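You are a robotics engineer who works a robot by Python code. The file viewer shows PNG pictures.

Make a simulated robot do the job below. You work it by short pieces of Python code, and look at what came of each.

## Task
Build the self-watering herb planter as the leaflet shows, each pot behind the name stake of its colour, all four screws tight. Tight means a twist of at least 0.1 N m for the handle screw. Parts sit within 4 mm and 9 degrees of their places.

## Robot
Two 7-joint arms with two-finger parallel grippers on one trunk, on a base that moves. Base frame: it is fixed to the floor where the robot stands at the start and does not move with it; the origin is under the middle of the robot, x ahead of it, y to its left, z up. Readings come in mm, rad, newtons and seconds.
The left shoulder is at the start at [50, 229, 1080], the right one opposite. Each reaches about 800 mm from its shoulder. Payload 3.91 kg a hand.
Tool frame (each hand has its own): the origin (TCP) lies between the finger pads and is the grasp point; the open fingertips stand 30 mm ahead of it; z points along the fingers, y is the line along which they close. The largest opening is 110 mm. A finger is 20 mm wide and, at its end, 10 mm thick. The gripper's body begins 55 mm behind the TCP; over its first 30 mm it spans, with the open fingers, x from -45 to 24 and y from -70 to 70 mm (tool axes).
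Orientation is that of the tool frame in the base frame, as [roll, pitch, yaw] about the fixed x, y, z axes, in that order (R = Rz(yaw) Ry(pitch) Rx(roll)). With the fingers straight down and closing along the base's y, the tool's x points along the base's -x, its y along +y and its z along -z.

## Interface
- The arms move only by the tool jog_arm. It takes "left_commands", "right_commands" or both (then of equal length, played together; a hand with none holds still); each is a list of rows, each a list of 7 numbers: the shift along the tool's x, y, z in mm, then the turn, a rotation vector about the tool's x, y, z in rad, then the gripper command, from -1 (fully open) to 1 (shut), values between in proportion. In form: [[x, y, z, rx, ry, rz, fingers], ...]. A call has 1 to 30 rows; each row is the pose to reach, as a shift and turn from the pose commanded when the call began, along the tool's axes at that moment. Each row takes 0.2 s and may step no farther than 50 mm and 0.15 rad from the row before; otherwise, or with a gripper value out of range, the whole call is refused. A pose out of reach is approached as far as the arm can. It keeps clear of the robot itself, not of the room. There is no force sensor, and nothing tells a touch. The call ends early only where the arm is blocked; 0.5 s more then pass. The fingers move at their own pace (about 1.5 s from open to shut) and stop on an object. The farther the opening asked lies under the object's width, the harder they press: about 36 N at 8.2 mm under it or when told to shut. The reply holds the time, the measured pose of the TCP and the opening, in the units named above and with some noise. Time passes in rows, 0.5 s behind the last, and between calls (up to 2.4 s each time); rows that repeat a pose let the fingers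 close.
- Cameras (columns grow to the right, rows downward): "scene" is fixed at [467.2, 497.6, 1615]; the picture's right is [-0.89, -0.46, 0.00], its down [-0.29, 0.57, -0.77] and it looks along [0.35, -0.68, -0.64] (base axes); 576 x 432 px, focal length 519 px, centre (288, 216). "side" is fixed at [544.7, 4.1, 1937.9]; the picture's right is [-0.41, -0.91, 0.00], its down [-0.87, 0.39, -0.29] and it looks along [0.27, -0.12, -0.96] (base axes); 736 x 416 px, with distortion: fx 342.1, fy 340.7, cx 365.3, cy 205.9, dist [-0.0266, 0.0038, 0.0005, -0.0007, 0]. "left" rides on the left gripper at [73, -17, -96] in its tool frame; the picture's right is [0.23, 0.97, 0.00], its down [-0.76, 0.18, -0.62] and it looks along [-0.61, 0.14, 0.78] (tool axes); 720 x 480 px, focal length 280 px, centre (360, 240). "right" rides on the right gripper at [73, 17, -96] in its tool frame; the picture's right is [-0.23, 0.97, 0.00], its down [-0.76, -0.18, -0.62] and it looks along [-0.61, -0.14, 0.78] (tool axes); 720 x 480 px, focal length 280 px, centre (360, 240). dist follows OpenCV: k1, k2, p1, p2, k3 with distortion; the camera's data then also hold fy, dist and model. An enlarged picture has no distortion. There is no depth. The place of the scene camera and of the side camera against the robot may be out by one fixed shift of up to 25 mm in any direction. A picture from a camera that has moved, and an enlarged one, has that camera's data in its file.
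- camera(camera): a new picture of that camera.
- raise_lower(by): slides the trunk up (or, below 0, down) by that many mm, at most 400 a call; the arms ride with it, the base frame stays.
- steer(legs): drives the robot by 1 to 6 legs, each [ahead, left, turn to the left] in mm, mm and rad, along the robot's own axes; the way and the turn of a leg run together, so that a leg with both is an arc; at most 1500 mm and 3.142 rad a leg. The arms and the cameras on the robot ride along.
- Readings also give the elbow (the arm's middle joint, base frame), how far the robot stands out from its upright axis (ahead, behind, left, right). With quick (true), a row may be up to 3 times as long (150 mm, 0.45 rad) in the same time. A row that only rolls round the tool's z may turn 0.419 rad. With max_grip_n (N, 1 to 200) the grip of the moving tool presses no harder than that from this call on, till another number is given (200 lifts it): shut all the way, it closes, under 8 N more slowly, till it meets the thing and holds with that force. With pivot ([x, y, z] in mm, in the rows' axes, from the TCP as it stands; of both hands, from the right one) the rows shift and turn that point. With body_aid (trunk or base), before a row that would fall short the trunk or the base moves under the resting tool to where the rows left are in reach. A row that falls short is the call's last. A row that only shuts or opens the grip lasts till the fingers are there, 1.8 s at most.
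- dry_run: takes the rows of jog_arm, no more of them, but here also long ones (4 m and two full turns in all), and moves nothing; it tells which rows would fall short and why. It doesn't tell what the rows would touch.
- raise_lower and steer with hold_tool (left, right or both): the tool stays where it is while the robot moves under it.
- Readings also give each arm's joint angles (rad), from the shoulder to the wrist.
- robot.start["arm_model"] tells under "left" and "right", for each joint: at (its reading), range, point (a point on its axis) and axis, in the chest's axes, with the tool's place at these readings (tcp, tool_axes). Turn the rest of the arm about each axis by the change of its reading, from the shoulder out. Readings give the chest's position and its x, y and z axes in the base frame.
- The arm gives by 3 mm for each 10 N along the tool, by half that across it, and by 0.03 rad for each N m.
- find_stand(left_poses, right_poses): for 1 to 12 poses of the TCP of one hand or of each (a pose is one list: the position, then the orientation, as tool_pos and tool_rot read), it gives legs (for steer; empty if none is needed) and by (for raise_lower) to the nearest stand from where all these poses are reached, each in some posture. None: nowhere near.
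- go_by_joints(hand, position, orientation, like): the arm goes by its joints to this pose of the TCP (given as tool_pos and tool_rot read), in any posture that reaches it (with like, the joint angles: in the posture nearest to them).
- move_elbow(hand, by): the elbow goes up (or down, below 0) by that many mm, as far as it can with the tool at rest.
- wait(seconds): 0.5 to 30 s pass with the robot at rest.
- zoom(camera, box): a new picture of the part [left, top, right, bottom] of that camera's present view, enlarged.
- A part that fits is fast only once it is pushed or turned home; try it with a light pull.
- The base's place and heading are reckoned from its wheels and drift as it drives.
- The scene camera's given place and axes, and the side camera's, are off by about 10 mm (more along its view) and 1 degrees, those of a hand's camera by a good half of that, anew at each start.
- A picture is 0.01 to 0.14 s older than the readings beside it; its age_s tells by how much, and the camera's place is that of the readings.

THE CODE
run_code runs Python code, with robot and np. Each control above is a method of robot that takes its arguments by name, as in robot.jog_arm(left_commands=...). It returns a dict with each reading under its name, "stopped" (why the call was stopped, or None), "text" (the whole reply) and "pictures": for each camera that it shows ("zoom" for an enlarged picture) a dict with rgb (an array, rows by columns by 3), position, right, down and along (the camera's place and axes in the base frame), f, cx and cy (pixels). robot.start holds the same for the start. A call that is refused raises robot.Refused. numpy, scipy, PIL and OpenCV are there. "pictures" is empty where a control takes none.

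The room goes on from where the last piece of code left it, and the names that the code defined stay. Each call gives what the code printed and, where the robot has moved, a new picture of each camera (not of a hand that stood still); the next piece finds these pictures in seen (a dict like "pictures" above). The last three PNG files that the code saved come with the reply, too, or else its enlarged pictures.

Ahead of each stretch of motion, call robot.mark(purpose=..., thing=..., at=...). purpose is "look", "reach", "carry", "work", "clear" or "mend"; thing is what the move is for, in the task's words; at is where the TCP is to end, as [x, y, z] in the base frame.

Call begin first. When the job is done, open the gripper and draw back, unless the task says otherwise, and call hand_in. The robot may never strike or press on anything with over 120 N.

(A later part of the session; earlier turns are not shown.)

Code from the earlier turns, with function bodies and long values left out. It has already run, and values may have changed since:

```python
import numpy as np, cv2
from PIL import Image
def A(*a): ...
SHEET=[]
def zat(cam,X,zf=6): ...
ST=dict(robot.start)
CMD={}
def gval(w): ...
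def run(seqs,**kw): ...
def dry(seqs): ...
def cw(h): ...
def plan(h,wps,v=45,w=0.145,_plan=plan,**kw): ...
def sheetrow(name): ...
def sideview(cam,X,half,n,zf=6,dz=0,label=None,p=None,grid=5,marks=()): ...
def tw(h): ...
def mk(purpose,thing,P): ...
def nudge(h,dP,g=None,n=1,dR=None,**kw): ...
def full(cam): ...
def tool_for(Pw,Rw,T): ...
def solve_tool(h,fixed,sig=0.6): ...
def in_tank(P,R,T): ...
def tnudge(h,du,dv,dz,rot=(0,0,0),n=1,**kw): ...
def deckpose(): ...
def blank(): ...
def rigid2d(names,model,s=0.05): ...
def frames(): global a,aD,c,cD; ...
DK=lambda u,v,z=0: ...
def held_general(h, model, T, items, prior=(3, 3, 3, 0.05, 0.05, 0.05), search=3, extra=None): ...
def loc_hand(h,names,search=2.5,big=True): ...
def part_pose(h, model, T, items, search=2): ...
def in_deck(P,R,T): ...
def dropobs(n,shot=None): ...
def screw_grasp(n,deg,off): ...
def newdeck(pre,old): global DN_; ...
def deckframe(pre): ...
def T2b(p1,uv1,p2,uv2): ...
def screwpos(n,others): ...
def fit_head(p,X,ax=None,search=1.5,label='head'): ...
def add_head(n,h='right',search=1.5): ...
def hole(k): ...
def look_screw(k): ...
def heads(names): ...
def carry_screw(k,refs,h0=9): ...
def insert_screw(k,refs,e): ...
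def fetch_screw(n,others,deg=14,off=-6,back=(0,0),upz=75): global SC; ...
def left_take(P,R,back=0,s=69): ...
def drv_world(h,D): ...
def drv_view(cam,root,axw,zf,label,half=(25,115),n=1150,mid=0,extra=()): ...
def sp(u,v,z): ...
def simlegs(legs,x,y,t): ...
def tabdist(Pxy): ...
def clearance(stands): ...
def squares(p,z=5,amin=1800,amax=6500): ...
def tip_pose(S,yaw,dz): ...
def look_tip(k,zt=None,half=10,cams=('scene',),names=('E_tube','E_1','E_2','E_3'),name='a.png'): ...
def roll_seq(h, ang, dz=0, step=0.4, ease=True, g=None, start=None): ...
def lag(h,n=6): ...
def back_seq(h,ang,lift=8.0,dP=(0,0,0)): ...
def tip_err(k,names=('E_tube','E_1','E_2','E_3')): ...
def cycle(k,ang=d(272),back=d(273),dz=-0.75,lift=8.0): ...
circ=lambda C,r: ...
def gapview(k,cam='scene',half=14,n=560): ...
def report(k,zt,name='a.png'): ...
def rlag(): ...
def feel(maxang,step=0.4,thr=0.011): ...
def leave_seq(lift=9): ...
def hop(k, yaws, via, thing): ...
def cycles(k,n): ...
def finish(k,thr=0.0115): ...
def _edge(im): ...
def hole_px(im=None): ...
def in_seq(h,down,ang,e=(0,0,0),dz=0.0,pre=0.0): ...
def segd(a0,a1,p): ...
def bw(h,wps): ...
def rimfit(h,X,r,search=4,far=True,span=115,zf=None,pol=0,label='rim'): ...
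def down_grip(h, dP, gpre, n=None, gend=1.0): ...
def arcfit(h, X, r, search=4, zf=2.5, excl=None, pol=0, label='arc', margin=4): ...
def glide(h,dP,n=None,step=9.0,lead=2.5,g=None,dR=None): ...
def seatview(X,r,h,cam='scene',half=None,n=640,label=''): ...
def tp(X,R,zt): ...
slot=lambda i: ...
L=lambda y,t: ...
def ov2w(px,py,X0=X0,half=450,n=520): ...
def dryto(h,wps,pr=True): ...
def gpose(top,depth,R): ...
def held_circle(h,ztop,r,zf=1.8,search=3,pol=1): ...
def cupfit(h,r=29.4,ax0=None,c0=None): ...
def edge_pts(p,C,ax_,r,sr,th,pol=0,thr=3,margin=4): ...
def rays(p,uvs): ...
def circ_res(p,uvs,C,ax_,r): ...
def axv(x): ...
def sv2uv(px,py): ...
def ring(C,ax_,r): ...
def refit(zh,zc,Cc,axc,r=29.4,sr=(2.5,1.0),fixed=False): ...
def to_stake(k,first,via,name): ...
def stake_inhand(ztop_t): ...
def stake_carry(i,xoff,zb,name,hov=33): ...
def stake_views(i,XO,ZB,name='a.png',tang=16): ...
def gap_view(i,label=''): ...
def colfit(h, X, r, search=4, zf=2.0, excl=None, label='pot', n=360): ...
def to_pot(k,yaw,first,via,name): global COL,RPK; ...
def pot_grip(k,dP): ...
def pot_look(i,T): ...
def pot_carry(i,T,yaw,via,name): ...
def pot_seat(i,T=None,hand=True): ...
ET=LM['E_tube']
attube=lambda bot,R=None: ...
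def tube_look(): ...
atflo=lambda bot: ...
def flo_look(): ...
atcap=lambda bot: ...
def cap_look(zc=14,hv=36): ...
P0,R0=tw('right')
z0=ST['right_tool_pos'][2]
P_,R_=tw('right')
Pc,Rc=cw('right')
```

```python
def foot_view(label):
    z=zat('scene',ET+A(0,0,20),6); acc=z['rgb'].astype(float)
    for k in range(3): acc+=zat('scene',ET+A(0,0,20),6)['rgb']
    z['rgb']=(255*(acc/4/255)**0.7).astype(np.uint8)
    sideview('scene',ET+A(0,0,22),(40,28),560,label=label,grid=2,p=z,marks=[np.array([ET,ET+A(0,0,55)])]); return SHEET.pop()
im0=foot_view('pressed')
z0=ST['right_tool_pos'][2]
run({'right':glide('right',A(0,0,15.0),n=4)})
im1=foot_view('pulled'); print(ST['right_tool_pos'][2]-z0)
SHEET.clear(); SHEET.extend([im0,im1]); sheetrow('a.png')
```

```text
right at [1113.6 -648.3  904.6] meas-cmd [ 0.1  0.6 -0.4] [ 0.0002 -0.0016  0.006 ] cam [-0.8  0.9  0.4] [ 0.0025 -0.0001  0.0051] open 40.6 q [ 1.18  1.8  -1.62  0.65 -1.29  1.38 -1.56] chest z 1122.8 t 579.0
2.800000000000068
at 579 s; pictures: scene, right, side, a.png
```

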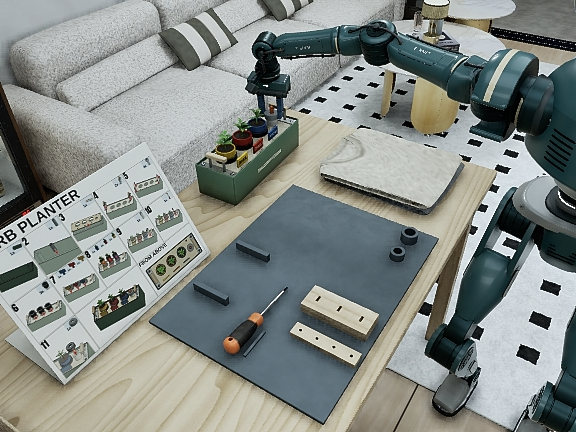

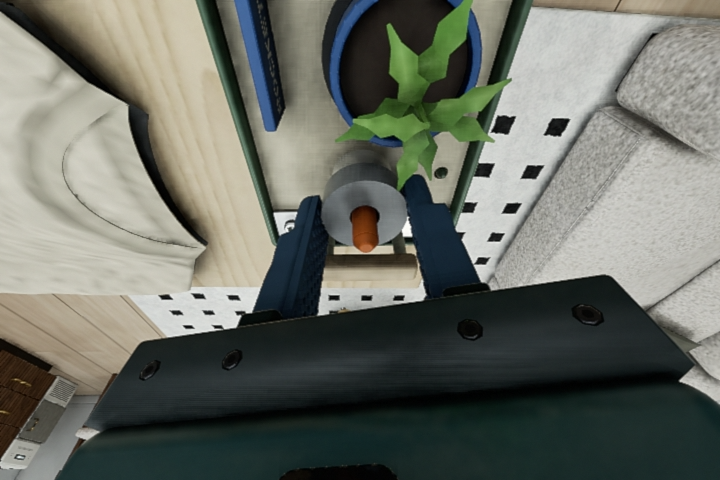

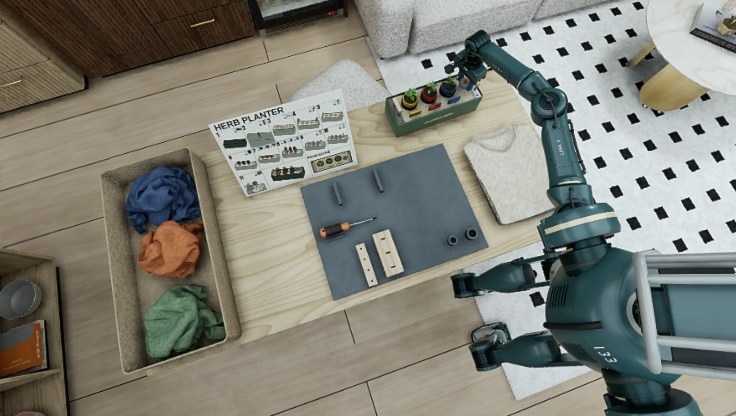

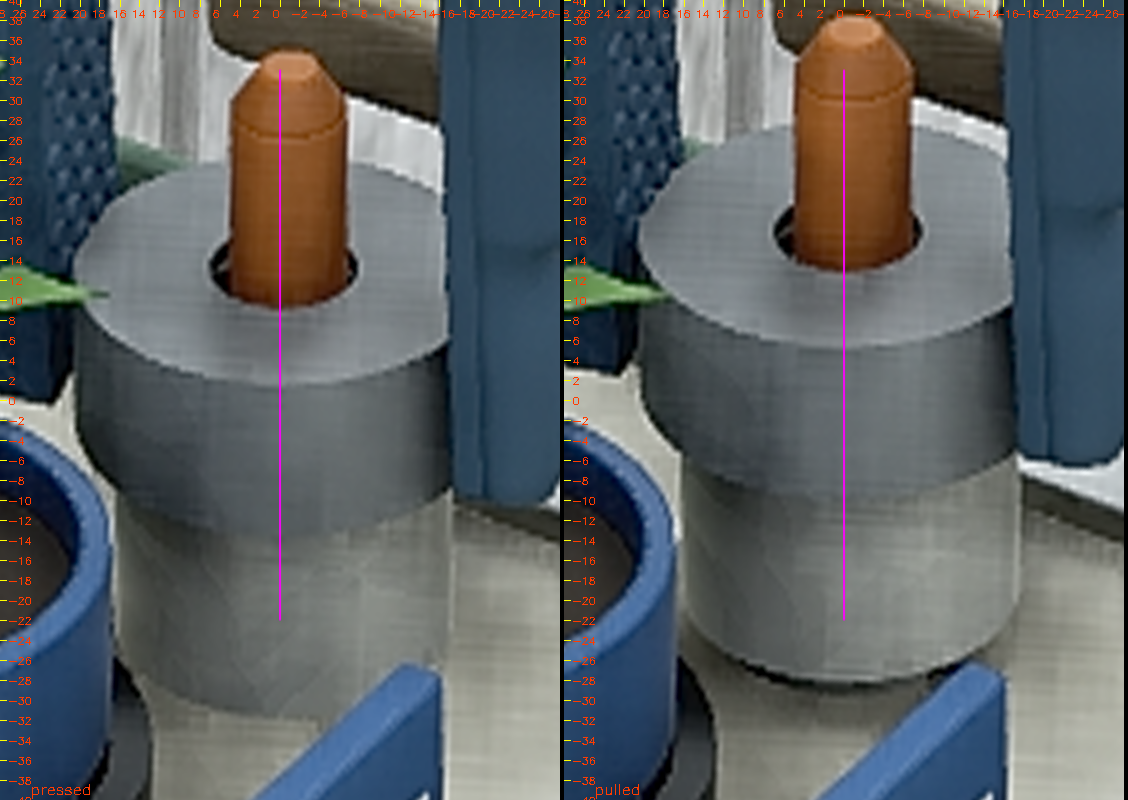

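```python
z0=ST['right_tool_pos'][2]
run({'right':glide('right',A(0,0,-6.5),n=3)})
im1=foot_view('set down'); print(ST['right_tool_pos'][2]-z0)
SHEET.clear(); SHEET.extend([im0,im1]); sheetrow('a.png')
```

```text
right at [1113.8 -647.7  901.1] meas-cmd [0.3 1.2 2.6] [ 0.0015 -0.0034  0.0042] cam [0.2 0.3 3.4] [ 0.0017 -0.0019  0.004 ] open 40.6 q [ 1.19  1.79 -1.65  0.64 -1.27  1.37 -1.56] chest z 1123.7 t 579.8
-3.5
at 580 s; pictures: scene, right, side, a.png
```

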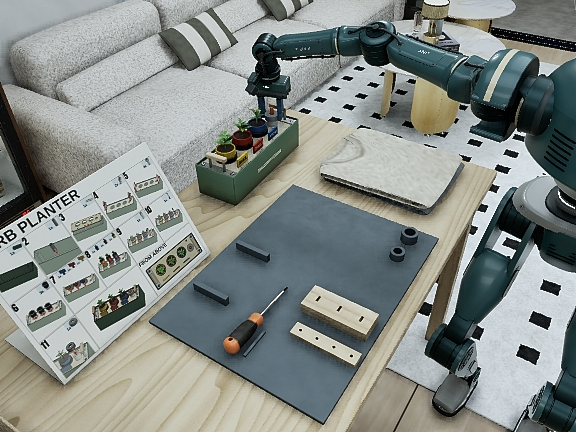

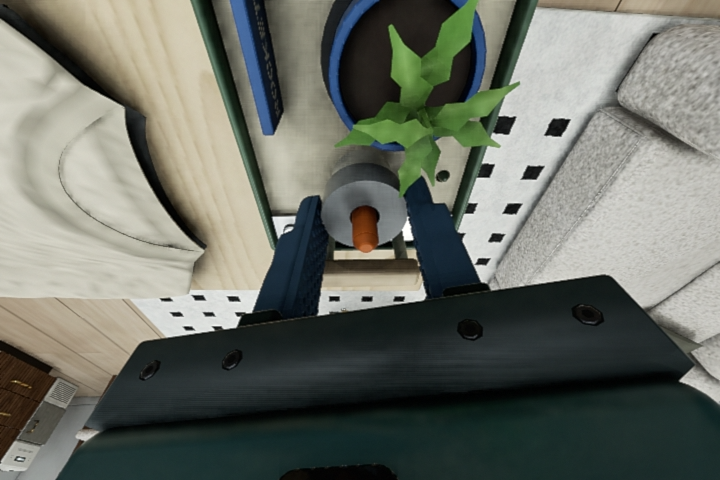

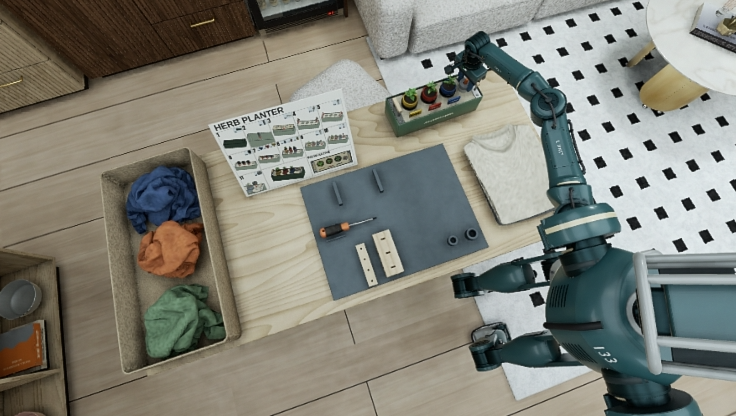

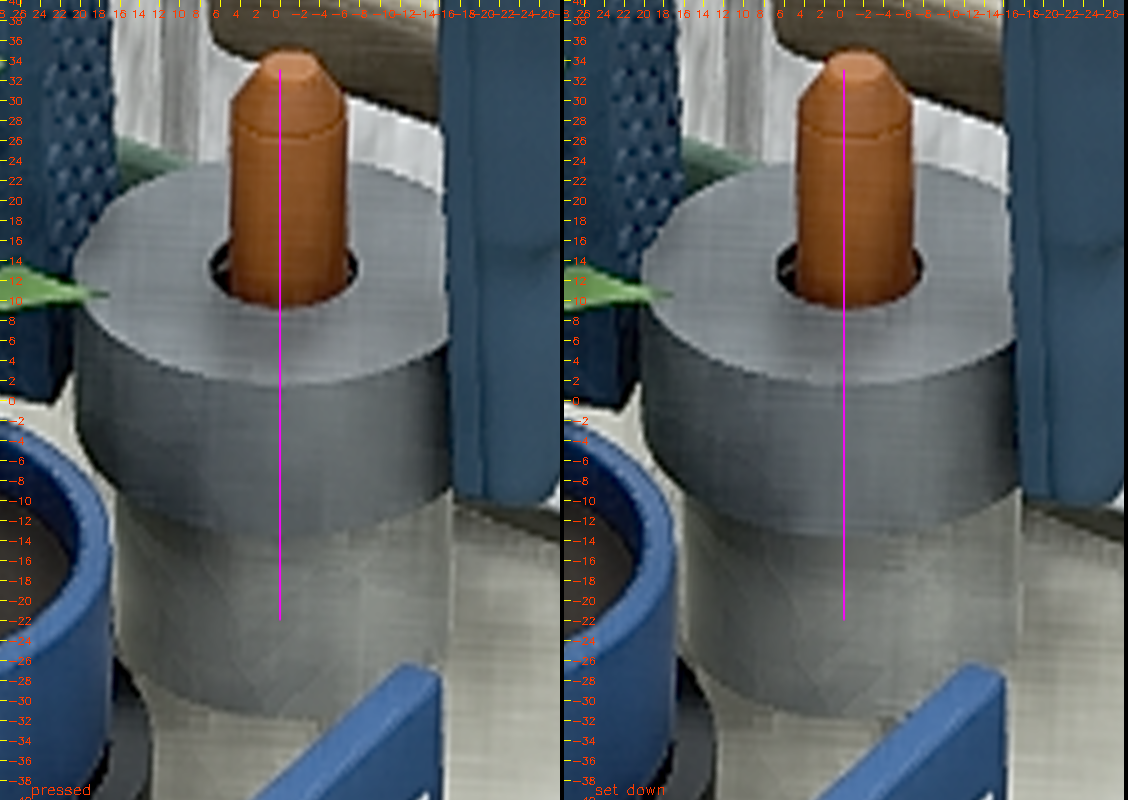

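```python
Pend=A(900,-650,1010)
mk('clear','gauge cap',Pend)
s=nudge('right',A(0,0,2.5),n=1); s+=[(s[-1][0],s[-1][1],gval(54))]
run({'right':s})
Pc,Rc=cw('right')
s=plan('right',[(Pc+A(0,0,48),Rc,gval(54)),(Pc+A(-35,0,82),Rc,gval(70)),(Pend,Rc,gval(110))],vend=(14,12),blend=16)
print([np.round(x[0]-CMD['right'][0],1).tolist() for x in s[:6]])
if dry({'right':s}): run({'right':s})
z=robot.zoom(camera='scene',box=[185,95,315,205])['pictures']['zoom']['rgb']; Image.fromarray(z).resize((z.shape[1]*5//2,z.shape[0]*5//2),Image.LANCZOS).save('a.png')
z=robot.zoom(camera='side',box=[375,60,495,145])['pictures']['zoom']['rgb']; Image.fromarray(z).resize((z.shape[1]*2,z.shape[0]*2),Image.LANCZOS).save('b.png')
```

```text
right at [1115.  -648.1  901.4] meas-cmd [1.5 0.8 0.4] [ 0.0015 -0.0034  0.0042] cam [ 0.7 -0.2  0.8] [ 0.001  -0.0035  0.0026] open 54.5 q [ 1.18  1.79 -1.64  0.64 -1.28  1.37 -1.56] chest z 1123.6 t 580.5
[[-0.0, 0.0, 15.3], [-2.4, 0.0, 45.5], [-30.7, 0.2, 76.7], [-72.6, 0.3, 87.7], [-115.9, 0.3, 94.2], [-157.9, 0.3, 100.5]]
dry: every row is in reach
right at [ 902.4 -649.9 1008.2] meas-cmd [ 2.4  0.1 -1.8] [-0.0006 -0.0027  0.0001] cam [ 1.3 -1.6 -2. ] [ 0.0001 -0.0015 -0.0018] open 109.9 q [ 1.19  2.56 -1.35  1.89 -1.38  1.54 -1.02] chest z 1123.6 t 582.8
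at 583 s; pictures: scene, right, side, a.png, b.png
```

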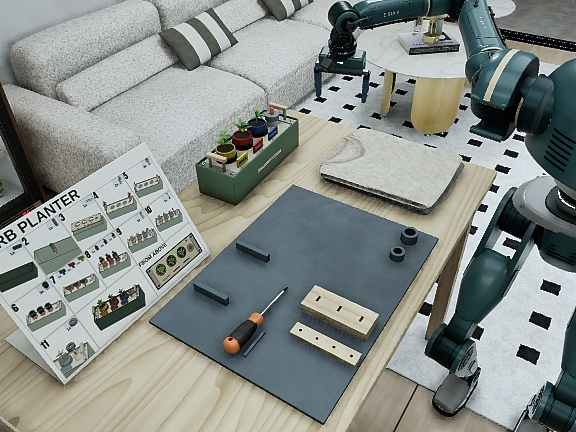

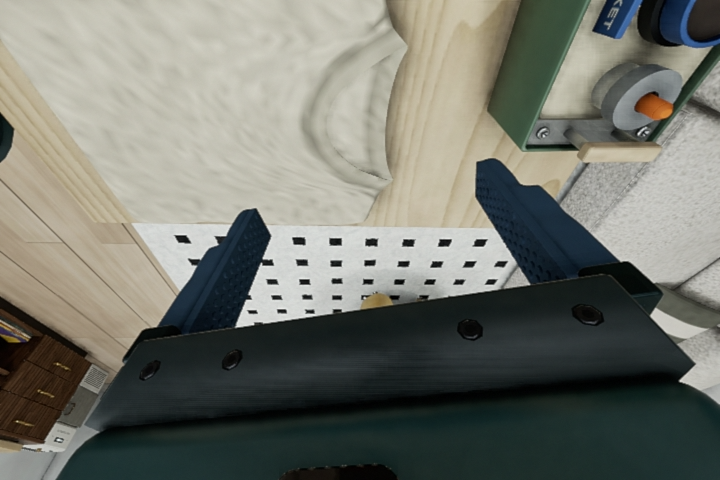

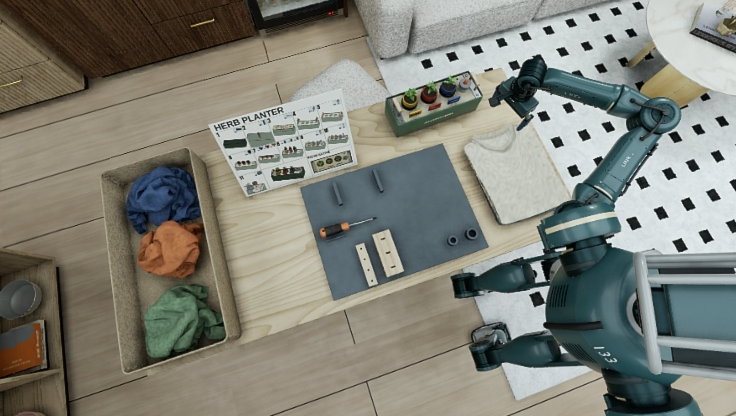

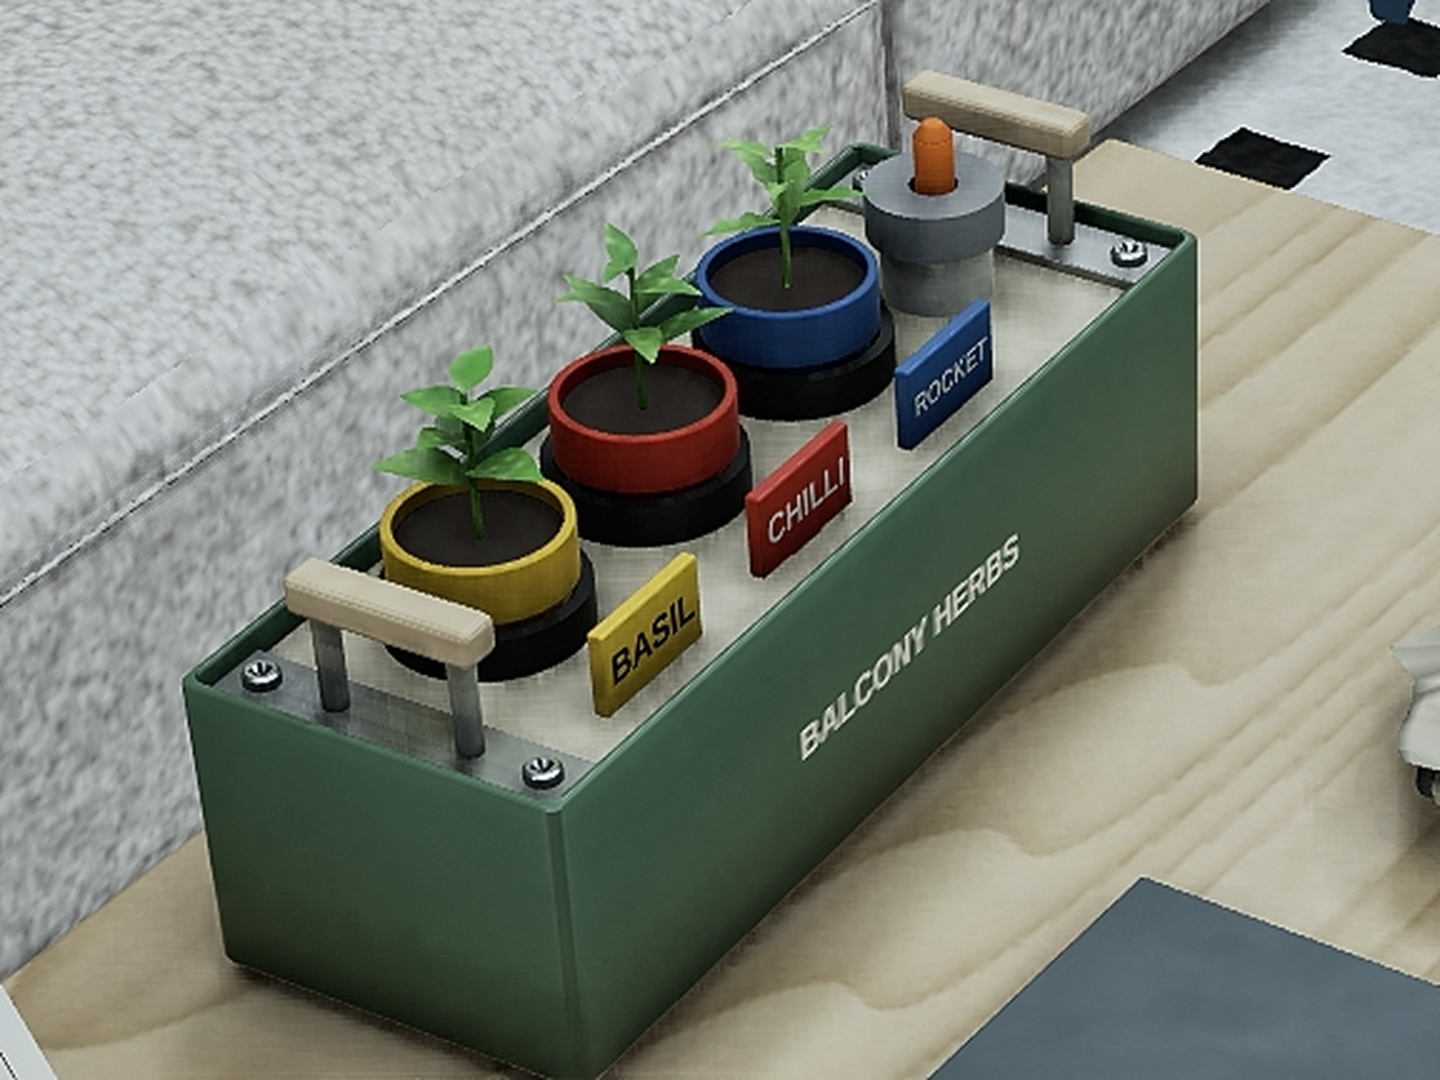

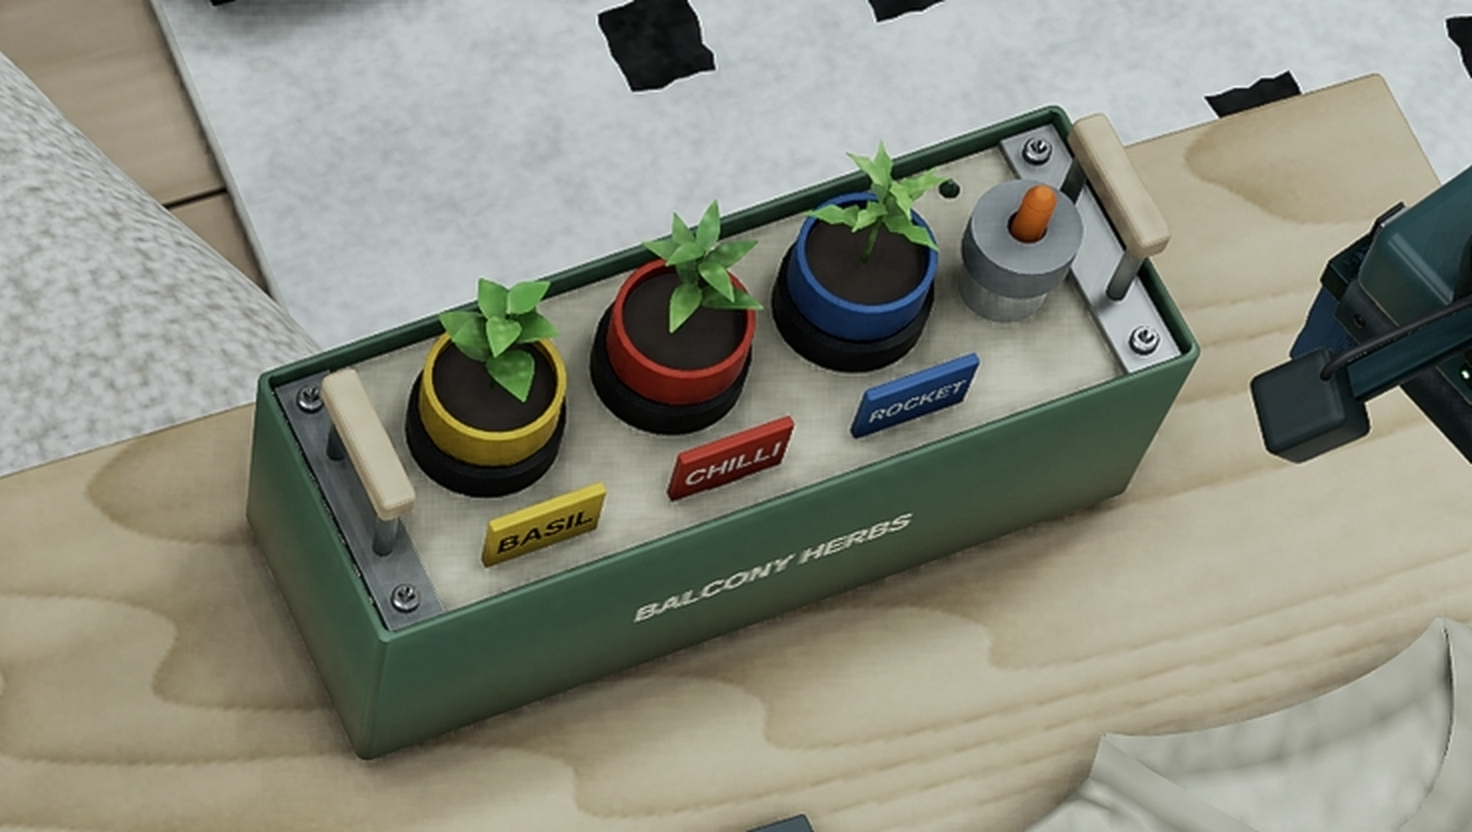

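```python
s0=robot.start['pictures']; ims=[]
for cam in ('scene','side'):
    n_=robot.camera(camera=cam)['pictures'][cam]['rgb']; o_=s0[cam]['rgb']
    df=np.clip(np.abs(cv2.GaussianBlur(n_.astype(np.float32),(0,0),1)-cv2.GaussianBlur(o_.astype(np.float32),(0,0),1)).max(2)*3,0,255).astype(np.uint8)
    ims.append(np.hstack([o_,np.repeat(df[...,None],3,2)]))
W=max(i.shape[1] for i in ims); Image.fromarray(np.vstack([np.pad(i,((0,4),(0,W-i.shape[1]),(0,0))) for i in ims])).save('b.png')
g=[gap_view(i,'stake %d'%(i+1)) for i in range(3)]; im1=foot_view('gauge, hands off')
SHEET.clear(); SHEET.extend(g+[cv2.resize(im1,None,fx=0.6,fy=0.6,interpolation=cv2.INTER_AREA)]); sheetrow('a.png')
z=robot.zoom(camera='scene',box=[80,275,160,335])['pictures']['zoom']['rgb']; Image.fromarray(z).resize((1152,864),Image.LANCZOS).save('c.png')
print(ST['left_opening'],ST['right_opening'])
```

```text
68.2 109.9
at 583 s; pictures: b.png, a.png, c.png
```

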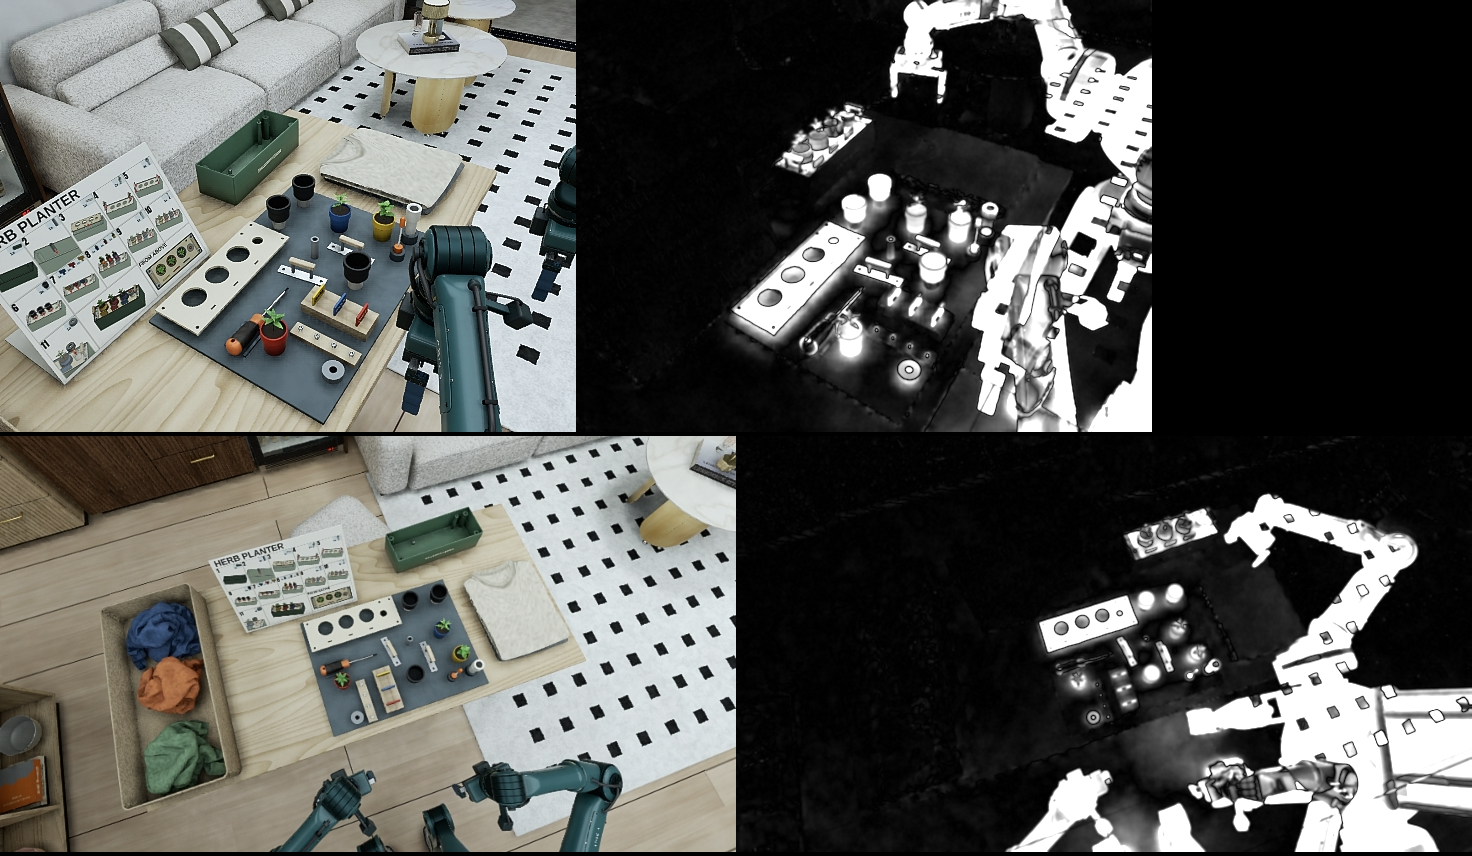

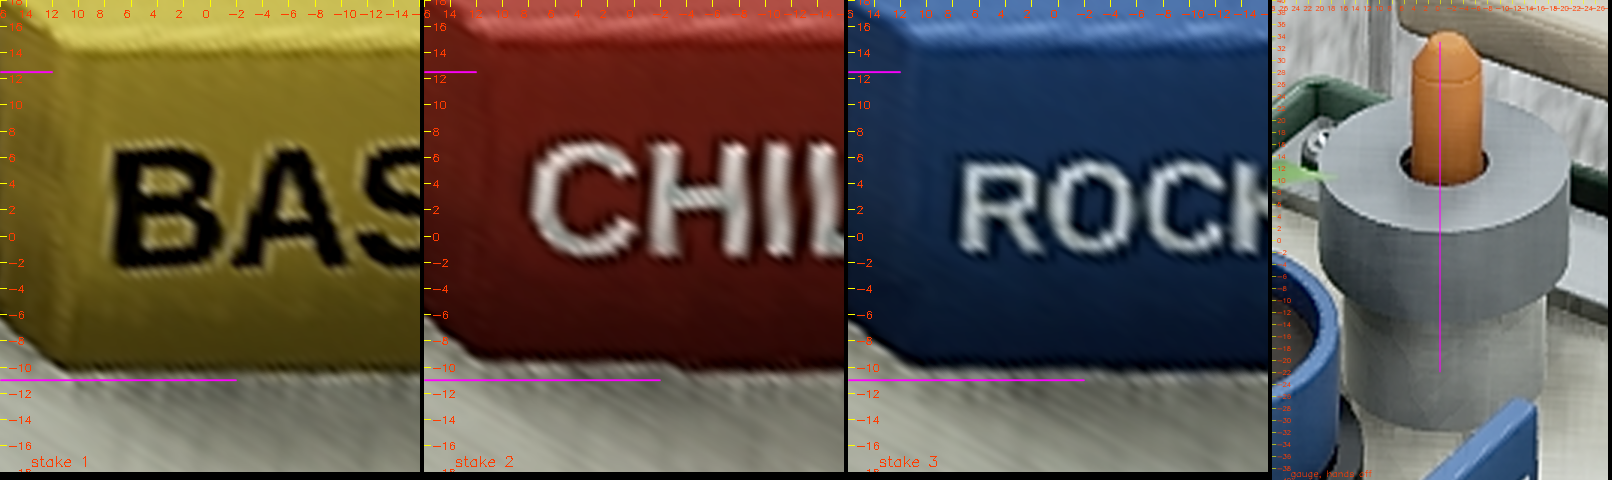

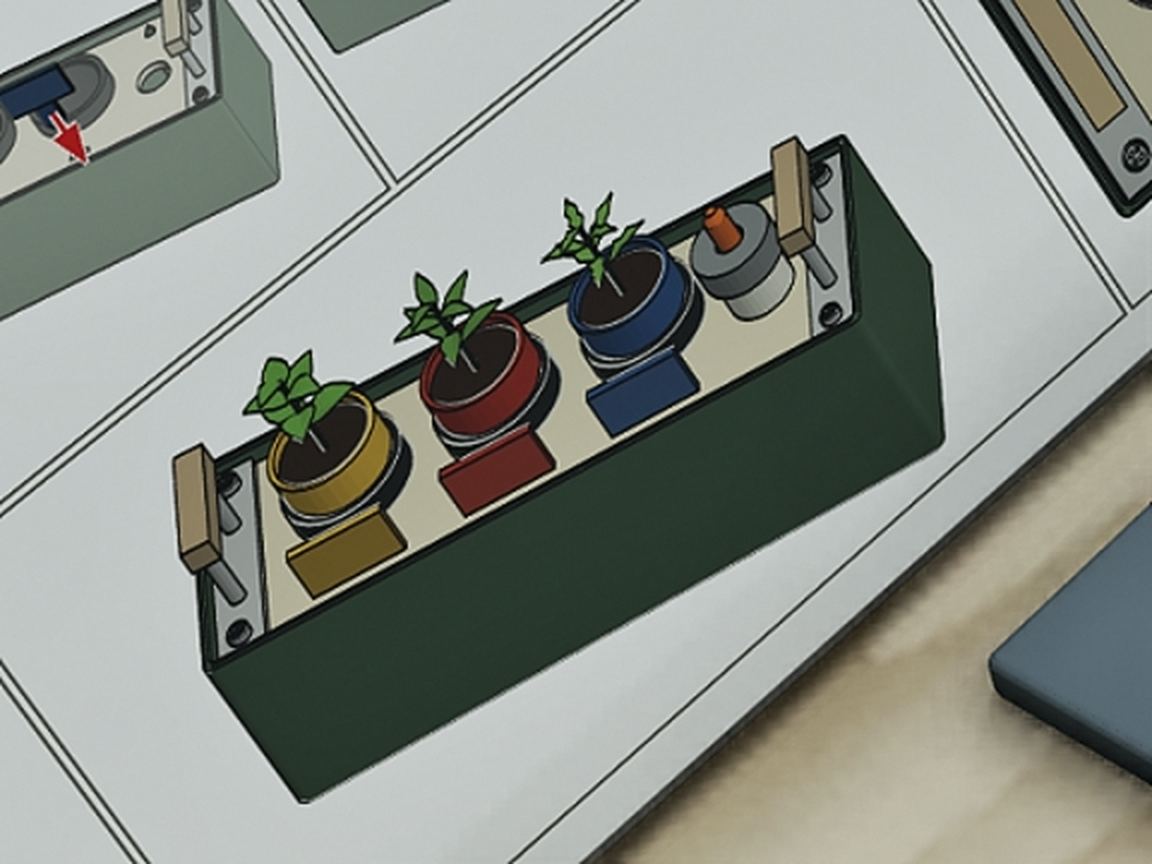

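Request:
hand_in()

```text
Handed in.
```

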